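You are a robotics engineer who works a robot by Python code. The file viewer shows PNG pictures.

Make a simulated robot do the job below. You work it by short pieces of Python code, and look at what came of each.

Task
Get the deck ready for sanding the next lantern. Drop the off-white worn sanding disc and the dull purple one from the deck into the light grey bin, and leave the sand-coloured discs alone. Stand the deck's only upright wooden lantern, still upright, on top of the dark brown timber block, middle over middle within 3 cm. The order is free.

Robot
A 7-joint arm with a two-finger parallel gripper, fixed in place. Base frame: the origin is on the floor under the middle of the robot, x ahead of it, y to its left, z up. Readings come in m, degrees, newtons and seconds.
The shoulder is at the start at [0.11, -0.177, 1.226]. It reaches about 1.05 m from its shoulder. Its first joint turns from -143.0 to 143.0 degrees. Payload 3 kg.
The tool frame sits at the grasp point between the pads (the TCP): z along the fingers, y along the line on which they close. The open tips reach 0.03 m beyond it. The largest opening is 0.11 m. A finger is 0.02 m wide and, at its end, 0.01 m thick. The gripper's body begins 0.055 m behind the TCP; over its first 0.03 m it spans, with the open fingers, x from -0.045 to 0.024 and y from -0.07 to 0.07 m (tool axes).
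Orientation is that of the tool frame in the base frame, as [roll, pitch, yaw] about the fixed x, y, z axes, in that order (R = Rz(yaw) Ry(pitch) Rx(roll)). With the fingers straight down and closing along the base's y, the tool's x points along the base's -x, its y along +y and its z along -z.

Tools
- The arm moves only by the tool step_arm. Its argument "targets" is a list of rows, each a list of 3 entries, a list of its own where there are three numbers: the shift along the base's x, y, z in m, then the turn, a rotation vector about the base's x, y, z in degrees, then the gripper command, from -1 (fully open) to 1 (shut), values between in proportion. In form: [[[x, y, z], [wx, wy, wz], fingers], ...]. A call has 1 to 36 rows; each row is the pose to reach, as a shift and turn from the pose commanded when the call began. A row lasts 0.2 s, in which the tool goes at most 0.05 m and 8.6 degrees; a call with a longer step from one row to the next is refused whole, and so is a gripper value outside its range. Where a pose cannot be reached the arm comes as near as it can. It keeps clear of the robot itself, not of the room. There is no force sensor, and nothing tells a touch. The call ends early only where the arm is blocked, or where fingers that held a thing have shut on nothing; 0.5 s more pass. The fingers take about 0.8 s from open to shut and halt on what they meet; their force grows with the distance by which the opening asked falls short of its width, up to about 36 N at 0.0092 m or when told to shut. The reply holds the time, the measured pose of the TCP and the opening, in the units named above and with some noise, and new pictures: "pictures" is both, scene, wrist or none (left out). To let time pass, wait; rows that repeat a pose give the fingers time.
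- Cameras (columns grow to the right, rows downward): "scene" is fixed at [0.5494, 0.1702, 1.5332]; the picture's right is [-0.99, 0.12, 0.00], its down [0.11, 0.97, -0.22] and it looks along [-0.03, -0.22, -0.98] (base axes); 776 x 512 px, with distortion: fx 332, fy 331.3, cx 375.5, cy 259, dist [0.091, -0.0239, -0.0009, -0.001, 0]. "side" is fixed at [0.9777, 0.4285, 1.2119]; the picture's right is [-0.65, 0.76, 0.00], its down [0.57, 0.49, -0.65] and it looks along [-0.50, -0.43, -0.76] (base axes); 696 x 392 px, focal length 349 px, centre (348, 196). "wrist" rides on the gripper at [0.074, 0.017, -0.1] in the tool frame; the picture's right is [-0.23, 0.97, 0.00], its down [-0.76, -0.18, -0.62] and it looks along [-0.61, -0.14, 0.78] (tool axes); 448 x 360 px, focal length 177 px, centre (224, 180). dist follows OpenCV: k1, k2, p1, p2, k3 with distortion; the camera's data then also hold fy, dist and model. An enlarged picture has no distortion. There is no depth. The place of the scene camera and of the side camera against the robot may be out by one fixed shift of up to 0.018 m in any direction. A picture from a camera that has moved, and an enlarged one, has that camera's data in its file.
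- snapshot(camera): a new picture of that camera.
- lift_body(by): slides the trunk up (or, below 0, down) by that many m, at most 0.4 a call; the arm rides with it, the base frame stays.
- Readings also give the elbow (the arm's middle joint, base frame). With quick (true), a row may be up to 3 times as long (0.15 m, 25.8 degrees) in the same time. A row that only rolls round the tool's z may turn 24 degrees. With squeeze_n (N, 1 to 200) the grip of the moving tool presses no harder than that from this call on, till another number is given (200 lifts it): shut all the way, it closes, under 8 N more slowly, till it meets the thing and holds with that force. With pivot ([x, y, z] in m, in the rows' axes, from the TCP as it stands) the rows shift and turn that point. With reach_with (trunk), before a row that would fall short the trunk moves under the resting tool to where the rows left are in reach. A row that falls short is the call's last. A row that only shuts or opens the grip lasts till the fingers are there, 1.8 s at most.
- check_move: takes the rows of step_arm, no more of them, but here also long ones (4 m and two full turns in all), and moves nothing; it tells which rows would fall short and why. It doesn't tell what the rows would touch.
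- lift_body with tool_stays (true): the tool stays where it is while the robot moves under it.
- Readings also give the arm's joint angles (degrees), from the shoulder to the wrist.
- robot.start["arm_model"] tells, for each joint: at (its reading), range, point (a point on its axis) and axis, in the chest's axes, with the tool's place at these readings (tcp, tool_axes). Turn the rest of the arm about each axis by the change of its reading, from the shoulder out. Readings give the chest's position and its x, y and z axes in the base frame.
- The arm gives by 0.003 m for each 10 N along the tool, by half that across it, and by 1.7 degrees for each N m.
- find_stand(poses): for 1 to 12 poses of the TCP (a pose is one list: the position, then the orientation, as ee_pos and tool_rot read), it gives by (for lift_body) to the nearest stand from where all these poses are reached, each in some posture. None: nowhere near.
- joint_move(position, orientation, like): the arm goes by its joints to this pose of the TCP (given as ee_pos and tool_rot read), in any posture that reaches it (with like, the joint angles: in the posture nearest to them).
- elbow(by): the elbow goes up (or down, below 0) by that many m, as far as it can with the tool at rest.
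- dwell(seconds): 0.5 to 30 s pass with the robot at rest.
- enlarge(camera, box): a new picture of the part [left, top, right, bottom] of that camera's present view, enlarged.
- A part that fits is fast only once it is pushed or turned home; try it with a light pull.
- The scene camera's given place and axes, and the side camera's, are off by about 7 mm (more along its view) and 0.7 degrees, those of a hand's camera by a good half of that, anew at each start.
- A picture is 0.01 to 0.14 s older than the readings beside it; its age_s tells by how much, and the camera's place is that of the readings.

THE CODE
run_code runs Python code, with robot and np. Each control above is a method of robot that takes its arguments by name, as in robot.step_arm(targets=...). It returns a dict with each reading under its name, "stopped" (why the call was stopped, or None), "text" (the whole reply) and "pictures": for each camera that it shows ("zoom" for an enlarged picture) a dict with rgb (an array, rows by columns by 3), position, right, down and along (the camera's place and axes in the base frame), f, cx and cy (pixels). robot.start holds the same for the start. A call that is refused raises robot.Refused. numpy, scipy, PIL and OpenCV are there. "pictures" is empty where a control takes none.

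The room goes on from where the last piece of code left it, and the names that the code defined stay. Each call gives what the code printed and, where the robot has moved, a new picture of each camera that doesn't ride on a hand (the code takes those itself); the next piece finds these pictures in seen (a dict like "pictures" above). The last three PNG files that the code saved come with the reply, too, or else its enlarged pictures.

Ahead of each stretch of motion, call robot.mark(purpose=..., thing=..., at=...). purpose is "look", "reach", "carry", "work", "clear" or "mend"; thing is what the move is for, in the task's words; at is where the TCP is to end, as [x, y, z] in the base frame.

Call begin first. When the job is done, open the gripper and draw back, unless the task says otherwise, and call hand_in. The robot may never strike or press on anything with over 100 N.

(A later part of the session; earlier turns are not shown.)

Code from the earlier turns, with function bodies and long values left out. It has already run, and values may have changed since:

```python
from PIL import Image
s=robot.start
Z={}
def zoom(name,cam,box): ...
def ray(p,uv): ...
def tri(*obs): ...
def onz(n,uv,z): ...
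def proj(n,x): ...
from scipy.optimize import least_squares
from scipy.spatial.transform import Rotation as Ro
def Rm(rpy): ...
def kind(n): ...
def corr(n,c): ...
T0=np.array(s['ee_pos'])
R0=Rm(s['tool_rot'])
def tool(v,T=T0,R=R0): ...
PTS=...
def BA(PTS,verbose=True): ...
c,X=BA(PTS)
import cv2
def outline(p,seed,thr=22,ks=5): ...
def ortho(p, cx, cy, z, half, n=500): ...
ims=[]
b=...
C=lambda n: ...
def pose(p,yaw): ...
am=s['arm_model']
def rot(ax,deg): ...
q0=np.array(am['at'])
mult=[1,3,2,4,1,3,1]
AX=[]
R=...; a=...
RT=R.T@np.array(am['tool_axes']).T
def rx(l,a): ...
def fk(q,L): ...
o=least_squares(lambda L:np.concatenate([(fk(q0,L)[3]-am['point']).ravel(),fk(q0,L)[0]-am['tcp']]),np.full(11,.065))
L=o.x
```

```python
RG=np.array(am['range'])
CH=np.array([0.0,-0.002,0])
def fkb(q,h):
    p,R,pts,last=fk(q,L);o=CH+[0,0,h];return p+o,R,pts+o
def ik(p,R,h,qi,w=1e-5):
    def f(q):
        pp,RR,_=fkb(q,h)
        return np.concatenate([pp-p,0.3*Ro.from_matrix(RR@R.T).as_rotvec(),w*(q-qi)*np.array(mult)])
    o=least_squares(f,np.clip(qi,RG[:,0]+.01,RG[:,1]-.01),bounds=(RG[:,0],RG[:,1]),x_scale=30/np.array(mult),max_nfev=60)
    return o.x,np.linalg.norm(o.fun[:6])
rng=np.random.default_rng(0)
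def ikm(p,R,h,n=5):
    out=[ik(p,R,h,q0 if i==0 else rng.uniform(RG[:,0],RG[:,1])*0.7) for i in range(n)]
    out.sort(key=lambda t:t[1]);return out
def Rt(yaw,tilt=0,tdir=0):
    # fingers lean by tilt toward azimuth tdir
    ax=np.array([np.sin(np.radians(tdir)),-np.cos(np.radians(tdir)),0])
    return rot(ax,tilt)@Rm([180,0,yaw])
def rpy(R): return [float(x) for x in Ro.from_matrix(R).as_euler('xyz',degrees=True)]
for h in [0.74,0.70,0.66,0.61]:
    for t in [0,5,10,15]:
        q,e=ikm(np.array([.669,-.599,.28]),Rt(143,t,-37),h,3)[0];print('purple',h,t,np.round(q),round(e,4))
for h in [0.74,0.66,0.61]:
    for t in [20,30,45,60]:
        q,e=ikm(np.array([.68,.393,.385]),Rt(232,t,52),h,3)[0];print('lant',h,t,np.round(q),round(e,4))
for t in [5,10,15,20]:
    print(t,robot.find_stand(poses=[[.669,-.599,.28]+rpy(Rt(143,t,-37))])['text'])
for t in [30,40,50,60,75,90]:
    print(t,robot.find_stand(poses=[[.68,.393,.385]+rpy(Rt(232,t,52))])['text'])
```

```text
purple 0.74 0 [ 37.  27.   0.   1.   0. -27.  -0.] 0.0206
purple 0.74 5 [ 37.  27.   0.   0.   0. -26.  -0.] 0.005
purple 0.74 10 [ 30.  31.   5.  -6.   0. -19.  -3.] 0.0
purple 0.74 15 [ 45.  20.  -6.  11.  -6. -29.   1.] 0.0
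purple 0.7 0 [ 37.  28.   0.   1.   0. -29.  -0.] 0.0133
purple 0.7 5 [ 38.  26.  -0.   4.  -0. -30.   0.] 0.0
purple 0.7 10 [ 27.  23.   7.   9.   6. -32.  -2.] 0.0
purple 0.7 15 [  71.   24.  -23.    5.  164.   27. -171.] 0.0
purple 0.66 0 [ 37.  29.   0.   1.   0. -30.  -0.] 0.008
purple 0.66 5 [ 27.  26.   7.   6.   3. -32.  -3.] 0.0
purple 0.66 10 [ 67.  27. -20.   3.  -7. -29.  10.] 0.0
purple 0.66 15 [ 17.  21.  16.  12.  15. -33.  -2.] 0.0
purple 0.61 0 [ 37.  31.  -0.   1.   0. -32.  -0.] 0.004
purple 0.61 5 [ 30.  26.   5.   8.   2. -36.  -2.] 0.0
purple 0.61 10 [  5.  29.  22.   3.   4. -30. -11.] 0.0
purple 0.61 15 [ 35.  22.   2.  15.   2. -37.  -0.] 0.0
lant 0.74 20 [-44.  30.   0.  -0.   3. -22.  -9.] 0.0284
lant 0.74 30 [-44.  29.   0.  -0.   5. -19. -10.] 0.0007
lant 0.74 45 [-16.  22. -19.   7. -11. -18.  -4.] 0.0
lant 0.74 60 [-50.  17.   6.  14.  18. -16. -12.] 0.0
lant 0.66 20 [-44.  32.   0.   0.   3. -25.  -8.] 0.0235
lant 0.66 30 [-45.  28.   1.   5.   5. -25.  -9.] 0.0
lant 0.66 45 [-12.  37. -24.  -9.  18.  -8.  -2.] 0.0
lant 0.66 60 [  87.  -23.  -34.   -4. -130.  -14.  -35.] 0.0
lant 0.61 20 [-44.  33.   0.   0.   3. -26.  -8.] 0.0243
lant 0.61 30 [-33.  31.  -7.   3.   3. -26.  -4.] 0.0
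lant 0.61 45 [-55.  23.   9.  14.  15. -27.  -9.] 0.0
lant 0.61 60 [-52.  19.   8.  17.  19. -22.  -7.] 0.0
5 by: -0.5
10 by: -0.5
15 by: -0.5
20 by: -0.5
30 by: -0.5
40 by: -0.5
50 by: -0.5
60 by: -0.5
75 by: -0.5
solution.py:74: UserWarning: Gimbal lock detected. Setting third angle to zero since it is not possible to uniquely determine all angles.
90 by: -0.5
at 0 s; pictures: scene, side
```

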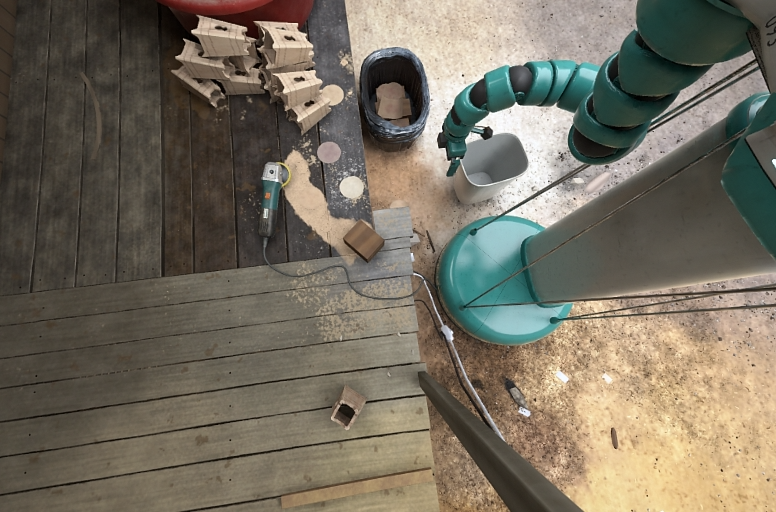

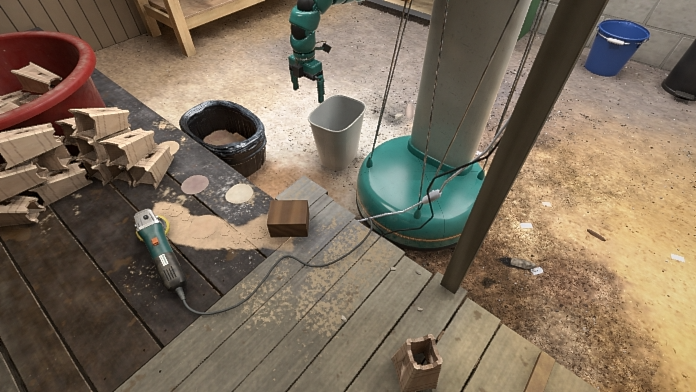

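```python
for h in [0.9,0.82,0.74,0.68]:
    for t in [0,15,30]:
        for z in [0.34,0.38]:
            q,e=ikm(np.array([.02,-.47,z]),Rt(100,t,-107),h,4)[0];print('bin',h,t,z,np.round(q),round(e,4))
for rel in [-0.6,-0.56,-0.53,-0.5,-0.46,-0.4,-0.3]:
    q,e=ikm(np.array([.59,-.43,1+rel]),Rt(125),1,3)[0];print('white',rel,np.round(q),round(e,4))
r=robot.check_move(targets=[[[.59-.2647,-.43+.3621,0.14],[0,0,-55],-1]]);print(r)
```

```text
bin 0.9 0 0.34 [102.  -2.  36.  33.  73. -33.  18.] 0.0
bin 0.9 0 0.38 [110.   0.  36.  35.  80. -35.  21.] 0.0
bin 0.9 15 0.34 [113.  -4.  35.  37.  57. -29.  19.] 0.0
bin 0.9 15 0.38 [114.  -2.  36.  37.  65. -31.  20.] 0.0239
bin 0.9 30 0.34 [107. -10.   0.  37.   1. -29. -27.] 0.0055
bin 0.9 30 0.38 [108.  -9.   1.  37.   1. -30. -26.] 0.0398
bin 0.82 0 0.34 [115.   3.  36.  37.  88. -37.  24.] 0.0009
bin 0.82 0 0.38 [116.   5.  36.  37.  96. -38.  27.] 0.0119
bin 0.82 15 0.34 [115.   1.  36.  37.  75. -33.  20.] 0.0452
bin 0.82 15 0.38 [116.   4.  36.  37.  85. -35.  22.] 0.0609
bin 0.82 30 0.34 [118.  -5.  36.  37.  51. -25.  17.] 0.0724
bin 0.82 30 0.38 [120.  -1.  36.  37.  65. -27.  14.] 0.0982
bin 0.74 0 0.34 [117.   8.  36.  37. 105. -39.  29.] 0.0189
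bin 0.74 0 0.38 [119.  10.  36.  37. 113. -39.  30.] 0.0287
bin 0.74 15 0.34 [117.   7.  36.  37.  95. -37.  25.] 0.0705
bin 0.74 15 0.38 [118.  10.  36.  37. 106. -38.  29.] 0.074
bin 0.74 30 0.34 [121.   4.  36.  37.  81. -31.  15.] 0.116
bin 0.74 30 0.38 [121.   8.  36.  37.  95. -34.  20.] 0.125
bin 0.68 0 0.34 [120.  11.  36.  37. 117. -39.  31.] 0.0334
bin 0.68 0 0.38 [123.  14.  36.  37. 125. -39.  34.] 0.0405
bin 0.68 15 0.34 [118.  12.  36.  37. 111. -39.  31.] 0.0736
bin 0.68 15 0.38 [121.  15.  36.  37. 120. -39.  32.] 0.0704
bin 0.68 30 0.34 [121.  11.  36.  37. 101. -36.  23.] 0.1263
bin 0.68 30 0.38 [123.  15.  33.  37. 111. -39.  29.] 0.1229
white -0.6 [ -20.   11.   29.    8. -134.   29. -152.] 0.0
white -0.56 [ 76.  10. -32.  10. -52. -31.  22.] 0.0
white -0.53 [  8.  11.  19.  19.  33. -37.  38.] 0.0
white -0.5 [ 47.  11. -19.  20. -35. -39.  15.] 0.0
white -0.46 [  1.  11.  28.  20.  50. -39.  43.] 0.0
white -0.4 [ -7.  12.  36.  18.  62. -39.  44.] 0.0102
white -0.3 [-26.  28.  36.   6.   5. -39.  11.] 0.0478
{'stopped': None, 'text': 'every row is in reach', 'every row is in reach': '', 'pictures': {}}
at 0 s; pictures: scene, side
```

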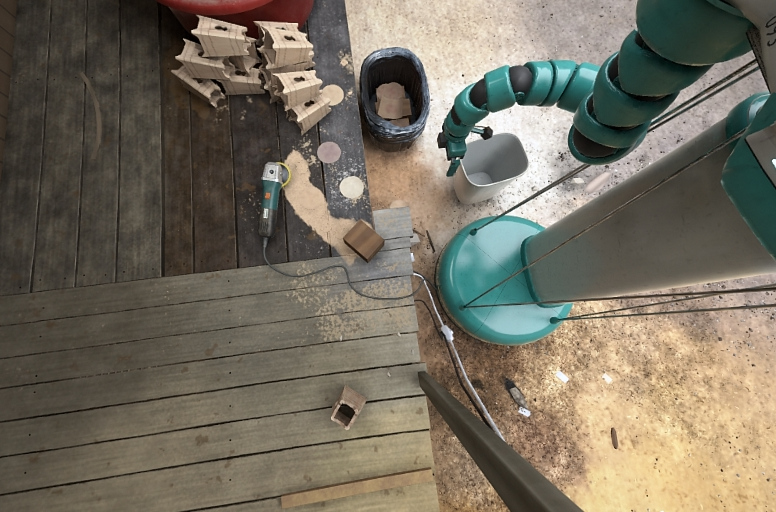

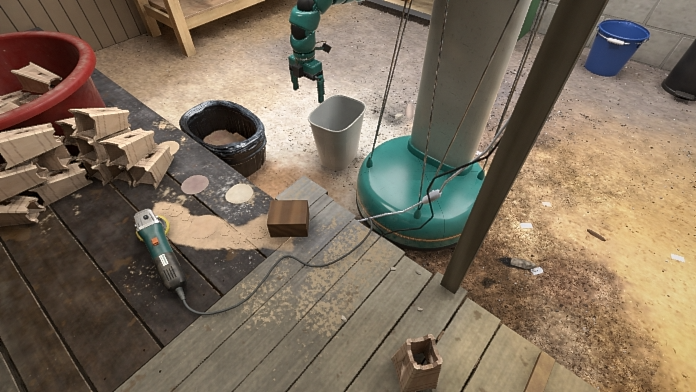

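```python
from scipy.spatial.transform import Slerp
from scipy.interpolate import CubicSpline, PchipInterpolator
cmdP=np.array(s['ee_pos']);cmdR=Rm(s['tool_rot']);last=s
def show(r):
    global last;last=r;print(r['text'].replace('\n',' | '));print('stopped',r['stopped'])
def bez(P,t):
    P=[np.array(p,float) for p in P]
    while len(P)>1: P=[a*(1-t)+b*t for a,b in zip(P[:-1],P[1:])]
    return P[0]
def ss(t): t=np.clip(t,0,1);return t*t*(3-2*t)
def plan(ctrl,Rs,g,vmax=0.042,wmax=7.5,rw=None,nmin=3):
    # Bezier from the commanded pose; Rs: rotations reached at path shares rw
    P=[cmdP]+list(ctrl);tt=np.linspace(0,1,400);B=np.array([bez(P,t) for t in tt])
    a=np.r_[0,np.cumsum(np.linalg.norm(np.diff(B,axis=0),axis=1))]+tt*1e-9
    if not isinstance(Rs,list): Rs=[Rs]
    rw=rw or list(np.linspace(0,1,len(Rs)+1))
    sl=Slerp(rw,Ro.from_matrix([cmdR]+Rs))
    for n in range(nmin,120):
        t=np.linspace(0,1,n*10+1);ra=min(0.5,3.0/n);v=np.minimum(1,np.minimum(t,1-t)/ra);u=np.r_[0,np.cumsum((v[1:]+v[:-1])/2)];u=(u/u[-1])[::10]
        ps=np.array([bez(P,np.interp(x*a[-1],a,tt)) for x in u]);rs=sl(np.clip(u,rw[0],rw[-1]))
        if np.linalg.norm(np.diff(ps,axis=0),axis=1).max()<=vmax and np.degrees((rs[1:]*rs[:-1].inv()).magnitude()).max()<=wmax: break
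    return [(p,R,g(x) if callable(g) else g) for p,R,x in zip(ps[1:],rs.as_matrix()[1:],u[1:])]
def torows(W): return [[[float(x) for x in p-cmdP],[float(x) for x in np.degrees(Ro.from_matrix(R@cmdR.T).as_rotvec())],float(g)] for p,R,g in W]
def check(W):
    t=robot.check_move(targets=torows(W))['text'];print(len(W),'rows:',t);return t.startswith('every row')
def go(W,**k):
    global cmdP,cmdR
    r=robot.step_arm(targets=torows(W),**k);cmdP,cmdR=W[-1][0].copy(),W[-1][1].copy();show(r)
    print('err mm',np.round((np.array(r['ee_pos'])-cmdP)*1e3,1),'deg',np.round(np.degrees(Ro.from_matrix(Rm(r['tool_rot'])@cmdR.T).as_rotvec()),2));return r
def lift(by,stay=False):
    global cmdP
    r=robot.lift_body(by=by,tool_stays=True) if stay else robot.lift_body(by=by)
    if not stay: cmdP=cmdP+[0,0,by]
    show(r);print('err mm',np.round((np.array(r['ee_pos'])-cmdP)*1e3,1));return r
def snap(name,cam='wrist',up=2):
    r=robot.snapshot(camera=cam);p=r['pictures'][cam];Z[name]=p
    Image.fromarray(cv2.resize(p['rgb'],None,fx=up,fy=up,interpolation=cv2.INTER_CUBIC)).save(name+'.png');return r
W=plan([[.5904,-.4304,.53]],Rt(125),-1)
if check(W):
    robot.mark(purpose='reach',thing='off-white worn sanding disc',at=[.590,-.430,.281])
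    r=go(W)
    if r['stopped'] is None:
        zoom('w_a','wrist',[124,0,324,160])
        lift(-0.2)
        snap('w_b')
```

```text
11 rows: every row is in reach
t: 3.5 | ee_pos: [0.5907, -0.43, 0.5295] | tool_rot: [-179.9, 0.0, 125.1] | width: 0.11 | joint angles: [-5.5, 11.1, 22.5, 12.0, 36.2, -30.3, 32.1] | elbow: [0.3935, -0.345, 0.8146] | joints allow a turn about the tool's z of: [160.0, -200.0] | trunk travel left (down, up): [-0.533, 0.357] | chest position: [0.0021, -0.0018, 1.1408] | chest axes: [[1.0, 0.0, -0.0016], [0.0, 1.0, 0.0021], [0.0016, -0.0021, 1.0]]
stopped None
err mm [ 0.3  0.4 -0.5] deg [-0.06  0.08  0.1 ]
w_a (360, 448, 3) {'position': array([ 0.5629, -0.36  ,  0.6299]), 'right': array([9.273e-01, 3.743e-01, 1.000e-04]), 'down': array([ 0.2934, -0.7271,  0.6207]), 'along': array([ 0.2324, -0.5756, -0.784 ]), 'f': 396.2, 'cx': 224.0, 'cy': 403.2, 'age_s': 0.114}
t: 6.4 | ee_pos: [0.5916, -0.4307, 0.3301] | tool_rot: [-180.0, 0.0, 125.2] | width: 0.11 | joint angles: [-5.5, 11.2, 22.4, 11.9, 35.8, -30.1, 31.8] | elbow: [0.3913, -0.3462, 0.6168] | trunk travel left (down, up): [-0.333, 0.557] | chest position: [0.0014, -0.0012, 0.9426] | chest axes: [[1.0, 0.0001, -0.0016], [-0.0001, 1.0, 0.0021], [0.0016, -0.0021, 1.0]]
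stopped None
err mm [ 1.2 -0.3  0.1]
at 6 s; pictures: scene, side, w_a.png, w_b.png
```

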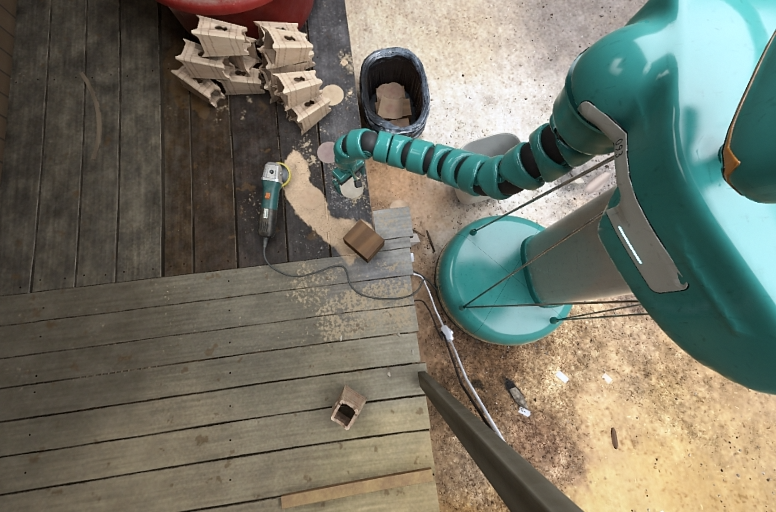

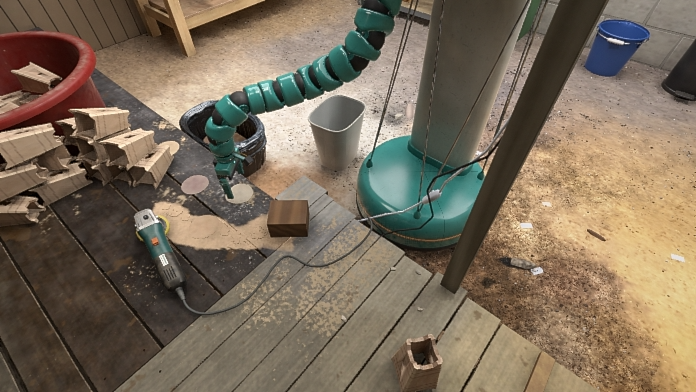

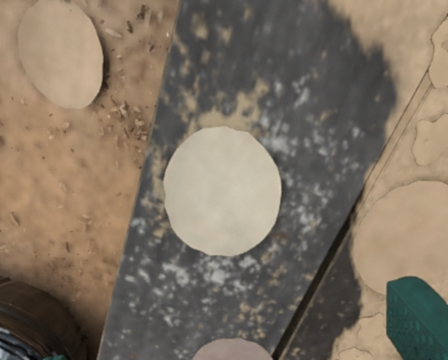

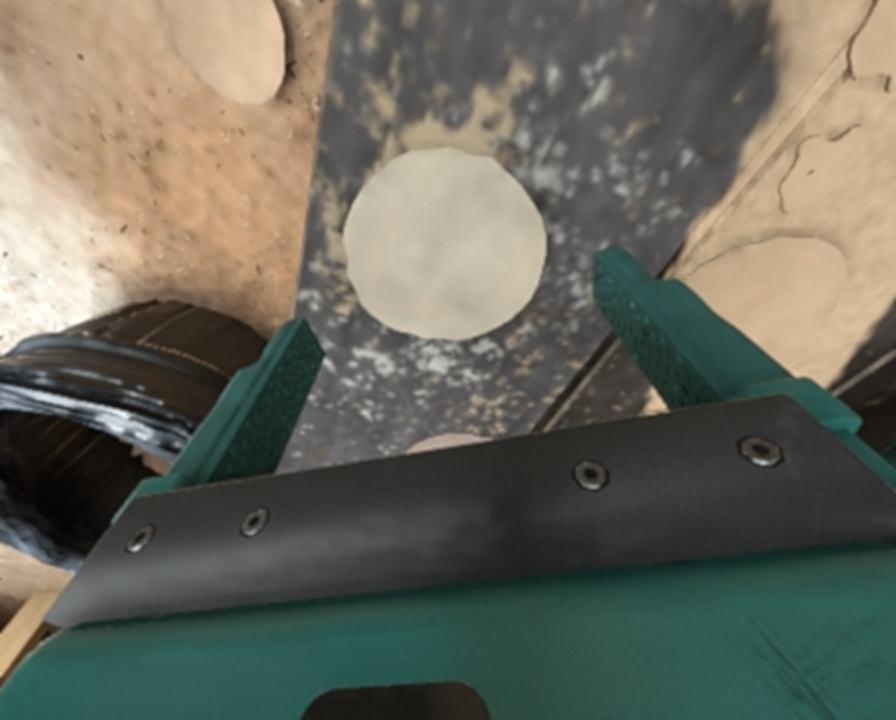

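```python
r=robot.snapshot(camera='wrist');show(r);T1=np.array(r['ee_pos']);R1=Rm(r['tool_rot'])
zoom('w_c','wrist',[130,50,320,202])
zoom('sd_g2','side',[190,160,270,208])
zoom('sc_g2','scene',[310,150,390,205])
ims=[]
for cn in ['sc_d2','sd_d2','w_d2','w_a','w_c','w_b']:
    im=ortho(C(cn),.5904,-.4304,0.25,0.1,400)
    cv2.circle(im,(200,200),100,(255,0,0),1);cv2.drawMarker(im,(200,200),(255,0,0));ims.append(im)
Image.fromarray(np.vstack([np.hstack(ims[:3]),np.hstack(ims[3:])])).save('o.png')
def fingers(cn,T,R,w=0.11,up=1):
    im=cv2.resize(Z[cn]['rgb'],None,fx=up,fy=up,interpolation=cv2.INTER_CUBIC)
    for sg in (1,-1):
        pts=[proj(C(cn),T+R@np.array([x,sg*y,0.03])) for x,y in [(-.01,w/2),(.01,w/2),(.01,w/2+.01),(-.01,w/2+.01)]]
        cv2.polylines(im,[np.int32(np.array(pts)*up*16)],True,(255,0,0),1,cv2.LINE_AA,4)
    return im
Image.fromarray(fingers('w_c',T1,R1,up=2)).save('f1.png')
a=fingers('sd_g2',T1,R1);b=fingers('sc_g2',T1,R1)
Image.fromarray(np.vstack([a,b[:,:696]])).save('f2.png')
```

```text
taken
stopped None
Traceback (most recent call last):
  File "code16", line 2, in <module>
    r=robot.snapshot(camera='wrist');show(r);T1=np.array(r['ee_pos']);R1=Rm(r['tool_rot'])
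                                                         ~^^^^^^^^^^
KeyError: 'ee_pos'
at 6 s; pictures: none, as the robot has not moved
```

```python
T1=np.array([0.5916,-0.4307,0.3301]);R1=Rm([-180,0,125.2])
zoom('w_c','wrist',[130,50,320,202])
print(Z['w_b']['position'],Z['w_c']['position'],R1.T@(Z['w_c']['position']-T1),R0.T@(Z['w_p']['position']-T0))
zoom('sd_g2','side',[190,160,270,208])
zoom('sc_g2','scene',[310,150,390,205])
ims=[]
for cn in ['sc_d2','sd_d2','w_d2','w_a','w_c','w_b']:
    im=ortho(C(cn),.5904,-.4304,0.25,0.1,400)
    cv2.circle(im,(200,200),100,(255,0,0),1);cv2.drawMarker(im,(200,200),(255,0,0));ims.append(im)
Image.fromarray(np.vstack([np.hstack(ims[:3]),np.hstack(ims[3:])])).save('o.png')
def fingers(cn,T,R,w=0.11,up=1):
    im=cv2.resize(Z[cn]['rgb'],None,fx=up,fy=up,interpolation=cv2.INTER_CUBIC)
    for sg in (1,-1):
        pts=[proj(C(cn),T+R@np.array([x,sg*y,0.03])) for x,y in [(-.01,w/2),(.01,w/2),(.01,w/2+.01),(-.01,w/2+.01)]]
        cv2.polylines(im,[np.int32(np.array(pts)*up*16)],True,(255,0,0),1,cv2.LINE_AA,4)
    return im
Image.fromarray(fingers('w_c',T1,R1,up=2)).save('f1.png')
a=fingers('sd_g2',T1,R1);b=fingers('sc_g2',T1,R1)
Image.fromarray(np.vstack([a,b[:,:696]])).save('f2.png')
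```

```text
w_c (360, 448, 3) {'position': array([ 0.5627, -0.361 ,  0.4313]), 'right': array([ 0.9269,  0.3754, -0.0011]), 'down': array([ 0.2941, -0.7242,  0.6237]), 'along': array([ 0.2333, -0.5784, -0.7817]), 'f': 417.0, 'cx': 221.6, 'cy': 307.3, 'age_s': 0.123}
[ 0.5627 -0.361   0.4313] [ 0.5627 -0.361   0.4313] [ 0.07361389  0.01656184 -0.1012    ] [ 0.07277215  0.014844   -0.09852192]
sd_g2 (392, 696, 3) {'position': array([0.9777, 0.4285, 1.2119]), 'right': array([-0.6496,  0.7603,  0.    ]), 'down': array([ 0.5747,  0.4911, -0.6546]), 'along': array([-0.4977, -0.4253, -0.756 ]), 'f': 2852.1, 'cx': 1311.7, 'cy': 294.0, 'age_s': 0.137}
sc_g2 (513, 776, 3) {'position': array([0.5494, 0.1702, 1.5332]), 'right': array([-0.9933,  0.1159,  0.    ]), 'down': array([ 0.113 ,  0.9686, -0.2214]), 'along': array([-0.0257, -0.2199, -0.9752]), 'f': 3135.5, 'cx': 626.8, 'cy': 1020.9, 'age_s': 0.14}
at 6 s; pictures: o.png, f1.png, f2.png
```

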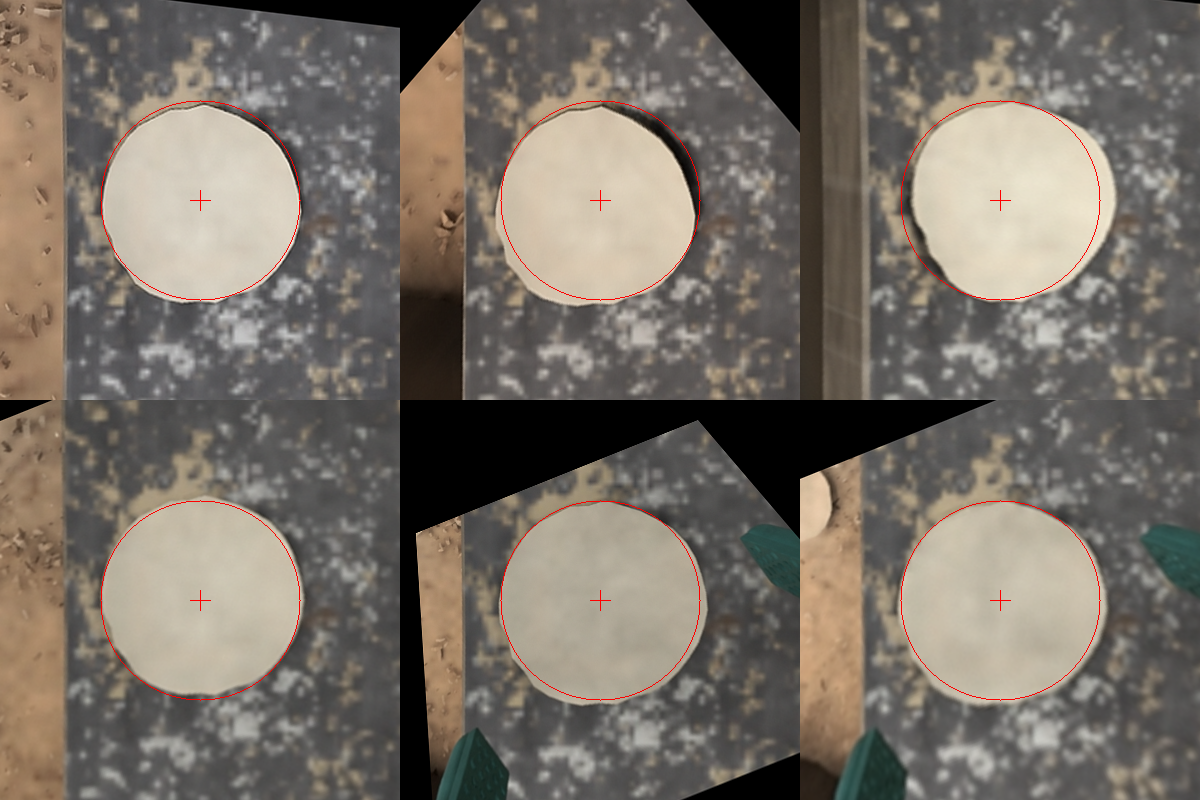

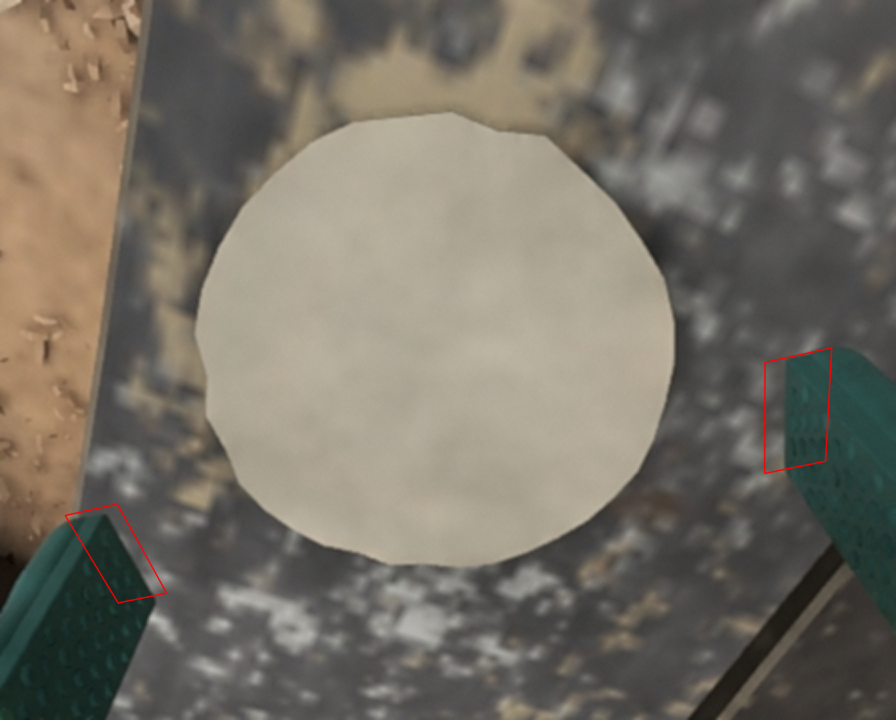

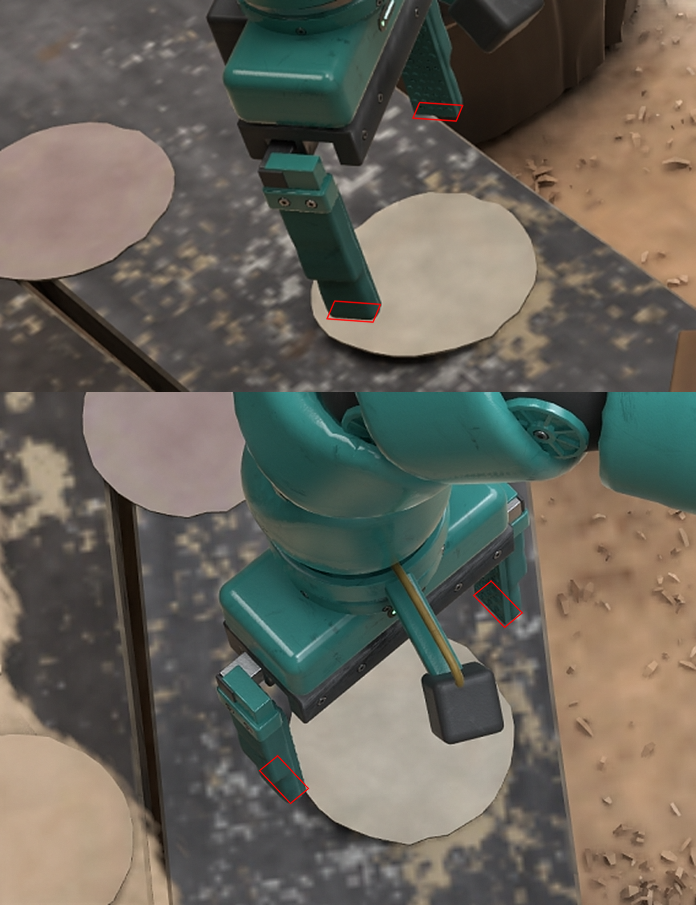

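```python
def match(ref,cn,x,y,z,half=0.012,sr=0.005):
    n=int(2*half/0.00025);m=int(2*(half+sr)/0.00025)
    a=cv2.cvtColor(ortho(C(ref),x,y,z,half,n+1),cv2.COLOR_RGB2GRAY);b=cv2.cvtColor(ortho(C(cn),x,y,z,half+sr,m+1),cv2.COLOR_RGB2GRAY)
    if (b==0).mean()>0.01: return None
    a=cv2.GaussianBlur(a,(0,0),2);b=cv2.GaussianBlur(b,(0,0),2)
    rr=cv2.matchTemplate(b,a,cv2.TM_CCOEFF_NORMED);_,v,_,l=cv2.minMaxLoc(rr)
    if v<0.88: return None
    k=(m-n)/2
    return tuple(proj(C(cn),[x+(l[0]-k)*.00025,y-(l[1]-k)*.00025,z]))
EX=[]
for (x,y) in [(.585,-.362),(.62,-.345),(.618,-.497),(.585,-.497),(.56,-.492),(.541,-.465),(.545,-.37),(.665,-.42),(.66,-.465),(.66,-.385),(.64,-.52),(.58,-.53)]:
    obs=[('sc_d2',tuple(proj(C('sc_d2'),[x,y,.25])))]
    for cn in ['sd_d2','w_d2','w_a','w_c']:
        m=match('sc_d2',cn,x,y,.25)
        if m: obs.append((cn,m))
    if len(obs)>2: EX.append(('d%.3f_%.3f'%(x,y),obs,None))
PT2=[p for p in PTS if p[0] not in('white','f3','f2')]+EX+[
('f2',[('sd_g',(279,293))],(tool([0,-0.057,0.03]),0.001)),
('g1',[('sd_g2',(351,319)),('sc_g2',(277,786-392))],(tool([0,0.066,0.03],T1,R1),0.0007)),
('g2',[('sd_g2',(436,117)),('sc_g2',(492,608-392)),('w_c',(66,279.5))],(tool([0,-0.057,0.03],T1,R1),0.0007)),
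('g3',[('w_c',(393,207))],(tool([0,0.057,0.03],T1,R1),0.0007))]
c_old=c.copy()
c,X=BA(PT2)
```

```text
purple [ 0.6696 -0.5969  0.2538] [[0.3, 0.3], [-0.1, 0.2], [-0.4, 0.4]]
b1 [ 0.5695 -0.2628  0.3254] [[-0.5, 0.7], [0.5, -0.5], [-0.7, 0.2]]
b2 [ 0.4872 -0.1716  0.3246] [[1.3, 1.3], [-2.0, -0.2]]
b3 [ 0.5601 -0.1053  0.3233] [[0.1, 0.1], [-0.2, -0.0]]
b4 [ 0.6423 -0.1958  0.3255] [[-0.7, -0.6], [0.9, 0.1]]
b3f [ 0.5603 -0.1063  0.2513] [[0.1, 0.1], [-0.2, -0.0]]
p1 [ 0.517  -0.3205  0.2502] [[-1.3, 0.1], [0.3, -0.8], [0.1, -0.8]]
p2 [ 0.3674 -0.1967  0.249 ] [[1.1, 0.0], [-0.9, 0.5], [0.3, 0.3]]
p3 [ 0.3681 -0.3206  0.2514] [[0.2, 0.5], [-0.4, -0.3], [-0.2, 0.1]]
nail [ 0.6729 -0.1983  0.2506] [[-0.4, -0.4], [0.5, 0.1]]
l1 [0.6829 0.3581 0.4158] [[-0.1, -0.1], [0.1, 0.0]]
l2 [0.6453 0.3872 0.4148] [[-0.1, -0.1], [0.2, 0.0]]
l3 [0.6743 0.4246 0.4146] [[0.1, 0.2], [-0.2, -0.0]]
l4 [0.712  0.3958 0.414 ] [[-0.1, -0.2], [0.2, 0.0]]
peb [ 0.246  -0.3544  0.0021] [[-0.2, -0.1], [0.1, -0.3]]
st1 [ 0.2665 -0.286   0.0056] [[-0.2, 0.0], [-0.1, -0.2]]
st2 [ 0.2471 -0.1759  0.0037] [[-0.1, -0.3], [0.4, -0.1]]
st3 [ 0.282  -0.2592  0.0056] [[-0.7, -0.3], [0.2, -0.8]]
rock [ 0.3084 -0.2301  0.0215] [[-0.9, -0.5], [0.5, -1.0]]
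f1 [ 0.2659 -0.2969  0.536 ] [[-0.1, -0.8], [1.4, 0.2]]
d0.585_-0.362 [ 0.5855 -0.3609  0.2523] [[0.3, 0.2], [0.0, 0.1], [0.1, 0.3], [-0.2, 0.4]]
d0.618_-0.497 [ 0.6185 -0.4947  0.2534] [[0.5, 0.1], [0.2, -0.3], [-0.1, -0.4], [-0.6, 1.0], [1.2, -0.1]]
d0.585_-0.497 [ 0.5858 -0.4947  0.2535] [[0.2, 0.2], [0.0, -0.2], [0.2, 0.1], [-0.7, 0.9], [0.5, -0.3]]
d0.560_-0.492 [ 0.5608 -0.4897  0.2542] [[0.5, -0.3], [0.1, 0.4], [0.2, 0.6], [-0.8, 0.7], [0.3, -0.4]]
d0.541_-0.465 [ 0.5423 -0.4608  0.2584] [[-0.2, -0.3], [-0.8, -0.4], [0.4, -0.0]]
d0.545_-0.370 [ 0.5457 -0.3689  0.2523] [[0.4, 0.2], [-0.0, 0.2], [0.2, 0.3], [-0.2, 0.3]]
d0.665_-0.420 [ 0.6652 -0.4181  0.2532] [[0.2, 0.4], [0.1, -0.1], [0.1, -0.0], [0.2, 0.8]]
d0.660_-0.465 [ 0.6602 -0.4631  0.2529] [[0.5, 0.1], [0.3, -0.1], [-0.3, -0.7], [-0.7, 1.0], [1.4, 0.1]]
d0.660_-0.385 [ 0.66   -0.3834  0.2531] [[0.4, 0.3], [0.2, 0.1], [0.2, 0.6]]
d0.640_-0.520 [ 0.6407 -0.5173  0.2537] [[0.0, 0.4], [-0.0, -0.0], [0.4, -0.1], [-0.4, 1.0]]
d0.580_-0.530 [ 0.5809 -0.5275  0.2537] [[0.2, 0.1], [0.0, -0.2], [0.3, -0.1], [-0.7, 0.8], [0.6, -0.2]]
f2 [ 0.2648 -0.419   0.5357] [[0.2, -0.3]]
g1 [ 0.6445 -0.3929  0.3004] [[-0.1, 1.0], [-1.1, 0.2]]
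g2 [ 0.5459 -0.4636  0.3002] [[-1.0, -0.1], [0.2, -1.1], [-0.9, -2.7]]
g3 [ 0.6384 -0.3974  0.3001] [[-0.5, 0.4]]
[-0.25 -0.23  0.84 -0.02 -1.56  0.02  0.62 -0.14 -0.15  1.02 -0.96  0.07
  0.73 -0.71  2.08 -0.52  0.42  0.27 -0.49  0.15 -0.52]
sd first pts [0.0009 0.0013 0.0017 0.0009 0.0009 0.0013 0.0013 0.0015 0.0027]
at 6 s; pictures: none, as the robot has not moved
```

```python
def axes(p):
    A=np.stack([p['right'],p['down'],p['along']],1);u,_,vt=np.linalg.svd(A);return u@vt
ST=[dict(T=T0,R=R0,pics=['w_d2','w_full','w_p','w_q']),
    dict(T=np.array([0.5907,-0.43,0.5295]),R=Rm([-179.9,0,125.1]),pics=['w_a']),
    dict(T=T1,R=R1,pics=['w_c','w_b'])]
for st in ST:
    p=Z[st['pics'][0]];print(np.round(st['R'].T@(p['position']-st['T']),4),np.round(Ro.from_matrix(st['R'].T@axes(p)).as_euler('xyz',degrees=True),2))
def BA2(PTS,ST,verbose=True):
    Mp=np.array([.074,.017,-.1]);MR=Ro.from_matrix([st['R'].T@axes(Z[st['pics'][0]]) for st in ST]).mean().as_matrix()
    ns=len(ST);X0=[]
    for n,obs,pr in PTS:
        X0.append(tri(*[(C0(a),b) for a,b in obs])[0] if len(obs)>1 else tool(pr[2],ST[pr[1]]['T'],ST[pr[1]]['R']))
    k0=22+6*ns
    x0=np.concatenate([np.zeros(21),[.25],np.zeros(6*ns),np.ravel(X0)]);d=np.radians
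    sig=np.array([.004,.004,.007,d(.45),d(.45),d(.45)]*2+[.0025,.0025,.005,d(.28),d(.28),d(.28)]+[.009]*3)
    def sp(x,i):
        e=x[22+6*i:28+6*i];return ST[i]['T']+e[:3],Ro.from_rotvec(e[3:]).as_matrix()@ST[i]['R']
    def cam(x,cn):
        if kind(cn)<2: return corr(cn,x[:21])
        i=[j for j,st in enumerate(ST) if cn in st['pics']][0];T,R=sp(x,i);p=dict(Z[cn])
        p['position']=T+R@(Mp+MR@x[12:15]);p['right'],p['down'],p['along']=(R@MR@Ro.from_rotvec(x[15:18]).as_matrix()).T;return p
    def res(x,show=False):
        r=list(x[:21]/sig);cache={};SP=[sp(x,i) for i in range(ns)]
        for i,st in enumerate(ST):
            e=x[22+6*i:28+6*i];r+=list(e[:3]/.0005)+list(e[3:]/d(.1));T,R=SP[i];p=Z[st['pics'][0]]
            r+=list((T+R@Mp-p['position'])/.0012)+list(Ro.from_matrix(R@MR@axes(p).T).as_rotvec()/d(.15))
        for (n,obs,pr),P in zip(PTS,x[k0:].reshape(-1,3)):
            e=[]
            for cn,uv in obs:
                if cn not in cache: cache[cn]=cam(x,cn)
                ee=proj(cache[cn],P)-uv;e.append(np.round(ee,1).tolist());r+=list(ee/(0.6 if n[0]=='d' else 1.3))
            if pr is not None:
                if isinstance(pr[0],str):
                    if pr[0]=='deck': r.append((P[2]-x[21])/pr[1])
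                    else: r+=list((P-tool(pr[2],*SP[pr[1]]))/.0006)
                else:
                    m=~np.isnan(pr[0]);r+=list((P-np.array(pr[0]))[m]/pr[1])
            if show: print(n,np.round(P,4),e)
        return np.array(r)
    o=least_squares(res,x0,loss='soft_l1',f_scale=2,x_scale=0.01,max_nfev=25)
    if verbose: res(o.x,True)
    print(np.round(o.x[:21]/sig,2));Cv=np.linalg.inv(o.jac.T@o.jac);print('deck',o.x[21],np.sqrt(Cv[21,21]),'st',np.round(o.x[22:k0].reshape(-1,6)*1e3,1))
    WC={cn:cam(o.x,cn) for st in ST for cn in st['pics']}
    return o.x[:21],{p[0]:x for p,x in zip(PTS,o.x[k0:].reshape(-1,3))},WC,o.x[21]
C0=lambda n:corr(n,c_old)
PT3=[(n,o,('deck',.0015) if n in('p1','p2','p3','nail') else pr) for n,o,pr in PTS if n not in('white','f1','f2','f3')]+[(n,o,('deck',.0002)) for n,o,_ in EX if n!='d0.541_-0.465']+[
('f1',[('sc_g',(280,444)),('sd_g',(412,362))],('tool',0,[0,.066,.03])),
('f2',[('sd_g',(279,293))],('tool',0,[0,-0.057,0.03])),
('g1',[('sd_g2',(351,319)),('sc_g2',(277,786-392))],('tool',2,[0,0.066,0.03])),
('g2',[('sd_g2',(436,117)),('sc_g2',(492,608-392)),('w_c',(66,279.5))],('tool',2,[0,-0.057,0.03])),
('g3',[('w_c',(393,207))],('tool',2,[0,0.057,0.03])),
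('post1',[('sc_post',(161,104)),('sd_post',(251,329))],('deck',.0015)),
]
c,X,WC,zd=BA2(PT3,ST)
C=lambda n:WC[n] if n in WC else corr(n,c)
```

```text
[ 0.0728  0.0148 -0.0985] [-3.852e+01 -3.000e-02  1.031e+02]
[ 0.0733  0.0173 -0.1004] [-3.8350e+01  1.0000e-01  1.0312e+02]
[ 0.0736  0.0166 -0.1012] [-3.8590e+01 -6.0000e-02  1.0315e+02]
purple [ 0.6687 -0.5991  0.2501] [[0.2, 0.2], [0.0, 0.2], [-0.4, 0.4]]
b1 [ 0.57   -0.2623  0.3251] [[-0.4, 0.4], [0.3, -0.4], [-0.4, 0.0]]
b2 [ 0.4877 -0.1699  0.3254] [[1.1, 1.2], [-1.8, -0.2]]
b3 [ 0.5613 -0.1034  0.3248] [[0.1, 0.1], [-0.1, -0.0]]
b4 [ 0.6434 -0.1948  0.3262] [[-0.6, -0.6], [0.8, 0.1]]
b3f [ 0.5613 -0.1043  0.2522] [[-0.0, -0.0], [0.0, 0.0]]
p1 [ 0.5166 -0.3196  0.2496] [[-1.5, -0.0], [0.5, -1.2], [0.3, -0.4]]
p2 [ 0.3671 -0.1941  0.2499] [[0.6, 0.0], [-0.2, -0.1], [0.2, 0.6]]
p3 [ 0.367  -0.3189  0.2509] [[-0.1, 0.7], [0.1, -0.5], [-0.6, 0.2]]
nail [ 0.6739 -0.1972  0.2507] [[-0.4, -0.4], [0.5, 0.1]]
l1 [0.6871 0.3606 0.4226] [[-0.0, -0.0], [0.0, 0.0]]
l2 [0.6496 0.3898 0.4219] [[-0.2, -0.2], [0.2, 0.0]]
l3 [0.6788 0.4271 0.422 ] [[0.1, 0.1], [-0.1, -0.0]]
l4 [0.7164 0.3981 0.4211] [[0.0, 0.0], [-0.0, -0.0]]
peb [ 0.2428 -0.3506  0.002 ] [[0.2, 0.1], [-0.1, 0.2]]
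st1 [ 0.2638 -0.282   0.0058] [[0.1, 0.2], [-0.2, 0.1]]
st2 [ 0.245  -0.1713  0.0043] [[0.1, -0.1], [0.1, 0.1]]
st3 [ 0.2796 -0.2552  0.0058] [[-0.4, -0.1], [0.1, -0.5]]
rock [ 0.3064 -0.2263  0.0218] [[-0.7, -0.4], [0.4, -0.8]]
d0.585_-0.362 [ 0.5853 -0.3609  0.2507] [[0.2, -0.1], [-0.1, 0.1], [-0.1, 0.3], [0.0, -0.1]]
d0.618_-0.497 [ 0.618  -0.4958  0.2508] [[0.1, 0.0], [0.1, -0.2], [-0.0, -0.1], [-0.1, 0.2], [0.3, 0.0]]
d0.585_-0.497 [ 0.5851 -0.4957  0.2508] [[-0.1, 0.1], [-0.0, -0.0], [0.1, 0.1], [-0.1, 0.2], [-0.1, -0.0]]
d0.560_-0.492 [ 0.5599 -0.4908  0.2509] [[0.2, -0.2], [0.1, 1.1], [-0.3, -0.1], [-0.1, 0.2], [0.0, -0.0]]
d0.545_-0.370 [ 0.5452 -0.3688  0.2508] [[0.2, -0.0], [0.1, 0.1], [-0.1, 0.3], [0.1, -0.0]]
d0.665_-0.420 [ 0.6652 -0.419   0.2508] [[0.2, 0.0], [-0.1, 0.0], [-0.0, -0.1], [0.2, 0.0]]
d0.660_-0.465 [ 0.6601 -0.464   0.2508] [[0.1, 0.0], [-0.1, -0.0], [0.1, -0.2], [-0.1, 0.0], [0.1, 0.1]]
d0.660_-0.385 [ 0.6603 -0.3841  0.2508] [[0.1, -0.1], [-0.0, -0.1], [0.2, 0.0]]
d0.640_-0.520 [ 0.64   -0.5189  0.2508] [[-0.0, 0.0], [-0.1, -0.1], [0.2, -0.1], [-0.1, 0.1]]
d0.580_-0.530 [ 0.58   -0.5287  0.2507] [[-0.0, 0.0], [0.0, -0.2], [0.1, -0.1], [-0.0, 0.1], [0.1, 0.0]]
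f1 [ 0.2649 -0.2965  0.5362] [[-0.2, -0.6], [1.6, 0.6]]
f2 [ 0.2645 -0.4192  0.5356] [[-0.9, 0.2]]
g1 [ 0.6447 -0.3926  0.3002] [[0.1, 0.2], [-1.4, 0.6]]
g2 [ 0.5454 -0.4631  0.2998] [[-0.7, -1.1], [-0.5, -0.4], [-0.6, -1.5]]
g3 [ 0.6383 -0.3971  0.3001] [[-0.4, 0.3]]
post1 [0.4245 0.3196 0.2508] [[-0.0, -0.3], [0.2, 0.2]]
[-0.76 -0.25  0.51 -0.49 -0.86  0.55  0.71 -0.38 -0.11  0.65 -0.31  0.05
  0.4  -0.04  1.51  0.36  0.15  1.83  0.12 -0.08  0.15]
deck 0.2507652828633974 0.0008716740986408219 st [[ 0.1 -0.4 -0.3  0.2  1.  -0.2]
 [ 0.2 -0.4  0.3 -0.2 -0.5 -0.2]
 [-0.   0.3 -0.1 -0.  -0.3  0.1]]
at 6 s; pictures: none, as the robot has not moved
```

```python
W=plan([[.5902,-.4297,.282]],Rt(125),-1,vmax=0.016)
W+=[(W[-1][0],W[-1][1],1)]
if check(W):
    r=go(W,squeeze_n=6)
    snap('w_e');zoom('sd_e','side',[190,160,290,216])
```

```text
7 rows: every row is in reach
t: 9.4 | ee_pos: [0.5903, -0.4294, 0.2814] | tool_rot: [-180.0, 0.1, 125.2] | width: 0.0968 | joint angles: [-6.1, 13.3, 19.9, 7.0, 30.1, -25.7, 25.5] | elbow: [0.4159, -0.3286, 0.6063] | joints allow a turn about the tool's z of: [160.0, -200.0] | trunk travel left (down, up): [-0.333, 0.557] | chest position: [0.0015, -0.0012, 0.9426] | chest axes: [[1.0, 0.0, -0.0017], [0.0, 1.0, 0.0021], [0.0017, -0.0021, 1.0]]
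stopped None
err mm [ 0.1  0.3 -0.6] deg [-0.08 -0.06  0.2 ]
sd_e (392, 696, 3) {'position': array([0.9777, 0.4285, 1.2119]), 'right': array([-0.6496,  0.7603,  0.    ]), 'down': array([ 0.5747,  0.4911, -0.6546]), 'along': array([-0.4977, -0.4253, -0.756 ]), 'f': 2430.7, 'cx': 1099.7, 'cy': 251.7, 'age_s': 0.115}
at 9 s; pictures: scene, side, w_e.png, sd_e.png
```

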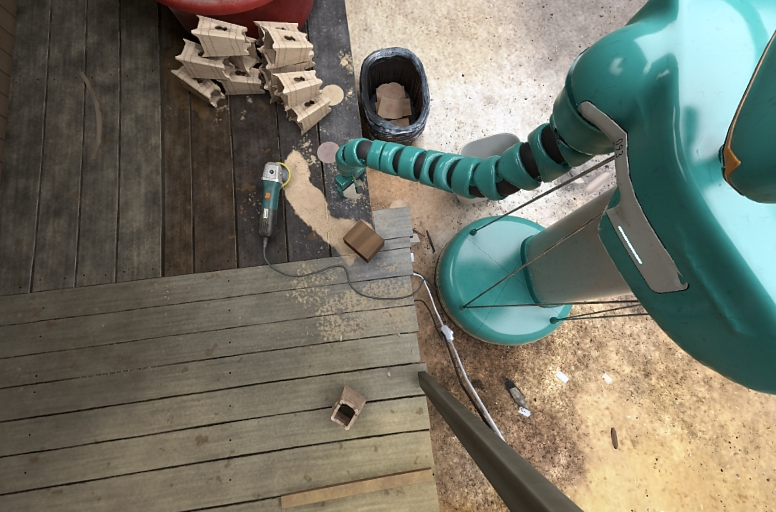

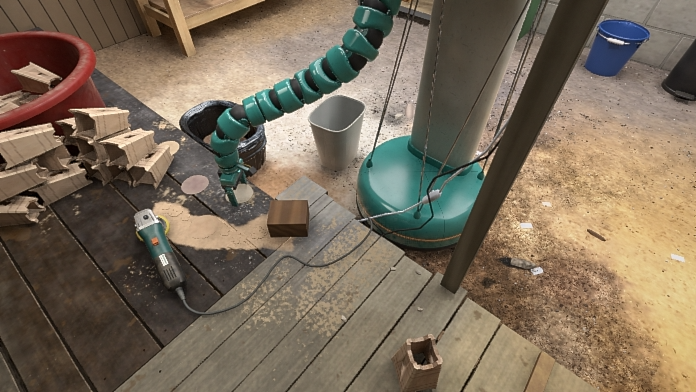

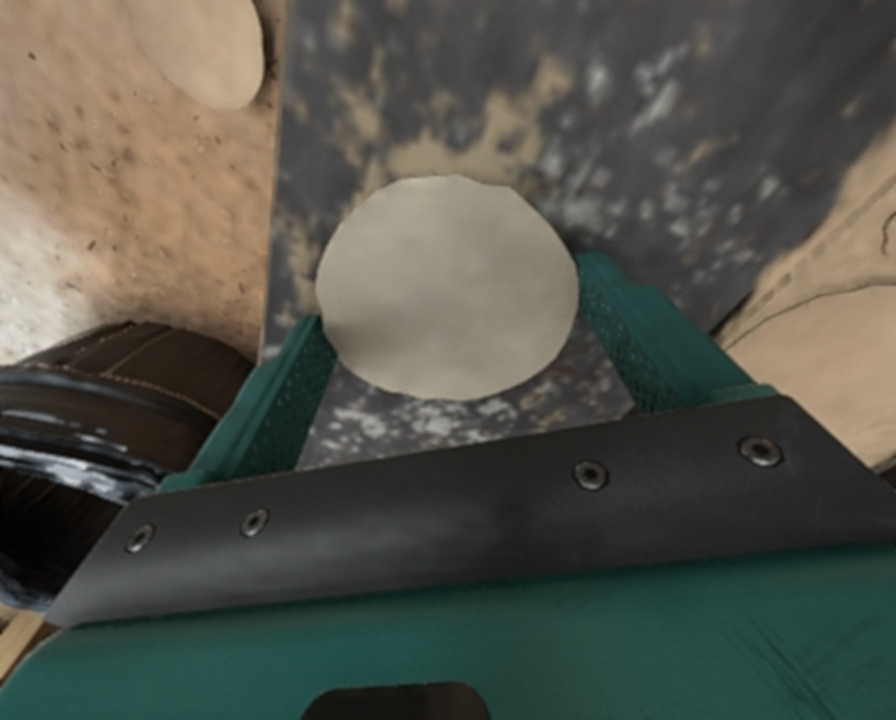

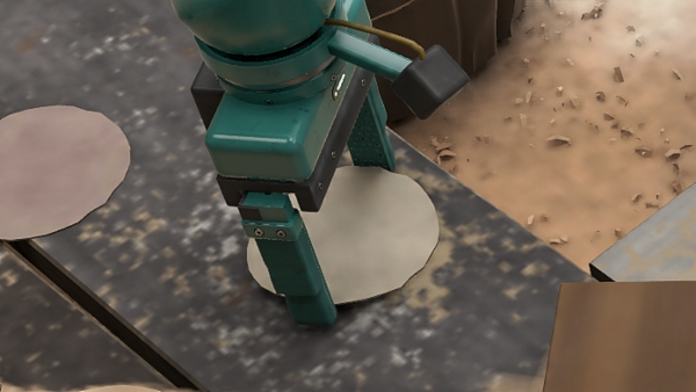

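```python
zoom('sc_blk','scene',[345,35,445,160])
for z in [.25,.3,.35]: print(z,onz(C('sc_discs'),(530,70),z))
BIN=np.array([.012,-.467,.31])
W=plan([[.59,-.43,.42],[.45,-.47,.38],[.15,-.52,.37],[.012,-.467,.44],BIN],Rt(101),1,vmax=0.04)
print(np.round([w[0] for w in W],3))
if check(W):
    robot.mark(purpose='carry',thing='off-white worn sanding disc',at=BIN.tolist())
    r=go(W)
    snap('w_f');zoom('sd_f','side',[270,70,410,170])
```

```text
sc_blk (513, 776, 3) {'position': array([0.5494, 0.1702, 1.5332]), 'right': array([-0.9933,  0.1159,  0.    ]), 'down': array([ 0.113 ,  0.9686, -0.2214]), 'along': array([-0.0257, -0.2199, -0.9752]), 'f': 1436.8, 'cx': 304.4, 'cy': 937.3, 'age_s': 0.118}
0.25 [ 0.3796 -0.6167  0.25  ]
0.3 [ 0.3864 -0.5861  0.3   ]
0.35 [ 0.3932 -0.5555  0.35  ]
[[ 0.59  -0.43   0.288]
 [ 0.588 -0.43   0.307]
 [ 0.576 -0.434  0.336]
 [ 0.547 -0.44   0.359]
 [ 0.512 -0.448  0.371]
 [ 0.476 -0.455  0.378]
 [ 0.438 -0.461  0.381]
 [ 0.401 -0.466  0.384]
 [ 0.364 -0.471  0.385]
 [ 0.326 -0.475  0.387]
 [ 0.288 -0.479  0.388]
 [ 0.251 -0.481  0.388]
 [ 0.213 -0.483  0.389]
 [ 0.175 -0.483  0.389]
 [ 0.137 -0.483  0.388]
 [ 0.1   -0.481  0.385]
 [ 0.063 -0.477  0.379]
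 [ 0.03  -0.472  0.362]
 [ 0.015 -0.468  0.335]
 [ 0.012 -0.467  0.316]
 [ 0.012 -0.467  0.31 ]]
21 rows: every row is in reach
t: 17.8 | ee_pos: [0.0125, -0.4676, 0.3101] | tool_rot: [-179.8, 0.0, 101.3] | width: 0.0968 | joint angles: [122.1, -3.7, -28.2, 29.8, -55.3, -31.8, -67.5] | elbow: [0.1927, -0.3472, 0.5768] | joints allow a turn about the tool's z of: [240.0, -170.0] | trunk travel left (down, up): [-0.333, 0.557] | chest position: [0.0002, -0.0023, 0.9407] | chest axes: [[1.0, -0.0001, -0.0002], [0.0001, 1.0, 0.0021], [0.0002, -0.0021, 1.0]]
stopped None
err mm [ 0.5 -0.6  0.1] deg [-0.04  0.2   0.3 ]
sd_f (392, 696, 3) {'position': array([0.9777, 0.4285, 1.2119]), 'right': array([-0.6496,  0.7603,  0.    ]), 'down': array([ 0.5747,  0.4911, -0.6546]), 'along': array([-0.4977, -0.4253, -0.756 ]), 'f': 1369.0, 'cx': 379.4, 'cy': 493.9, 'age_s': 0.135}
at 18 s; pictures: scene, side, sc_blk.png, w_f.png, sd_f.png
```

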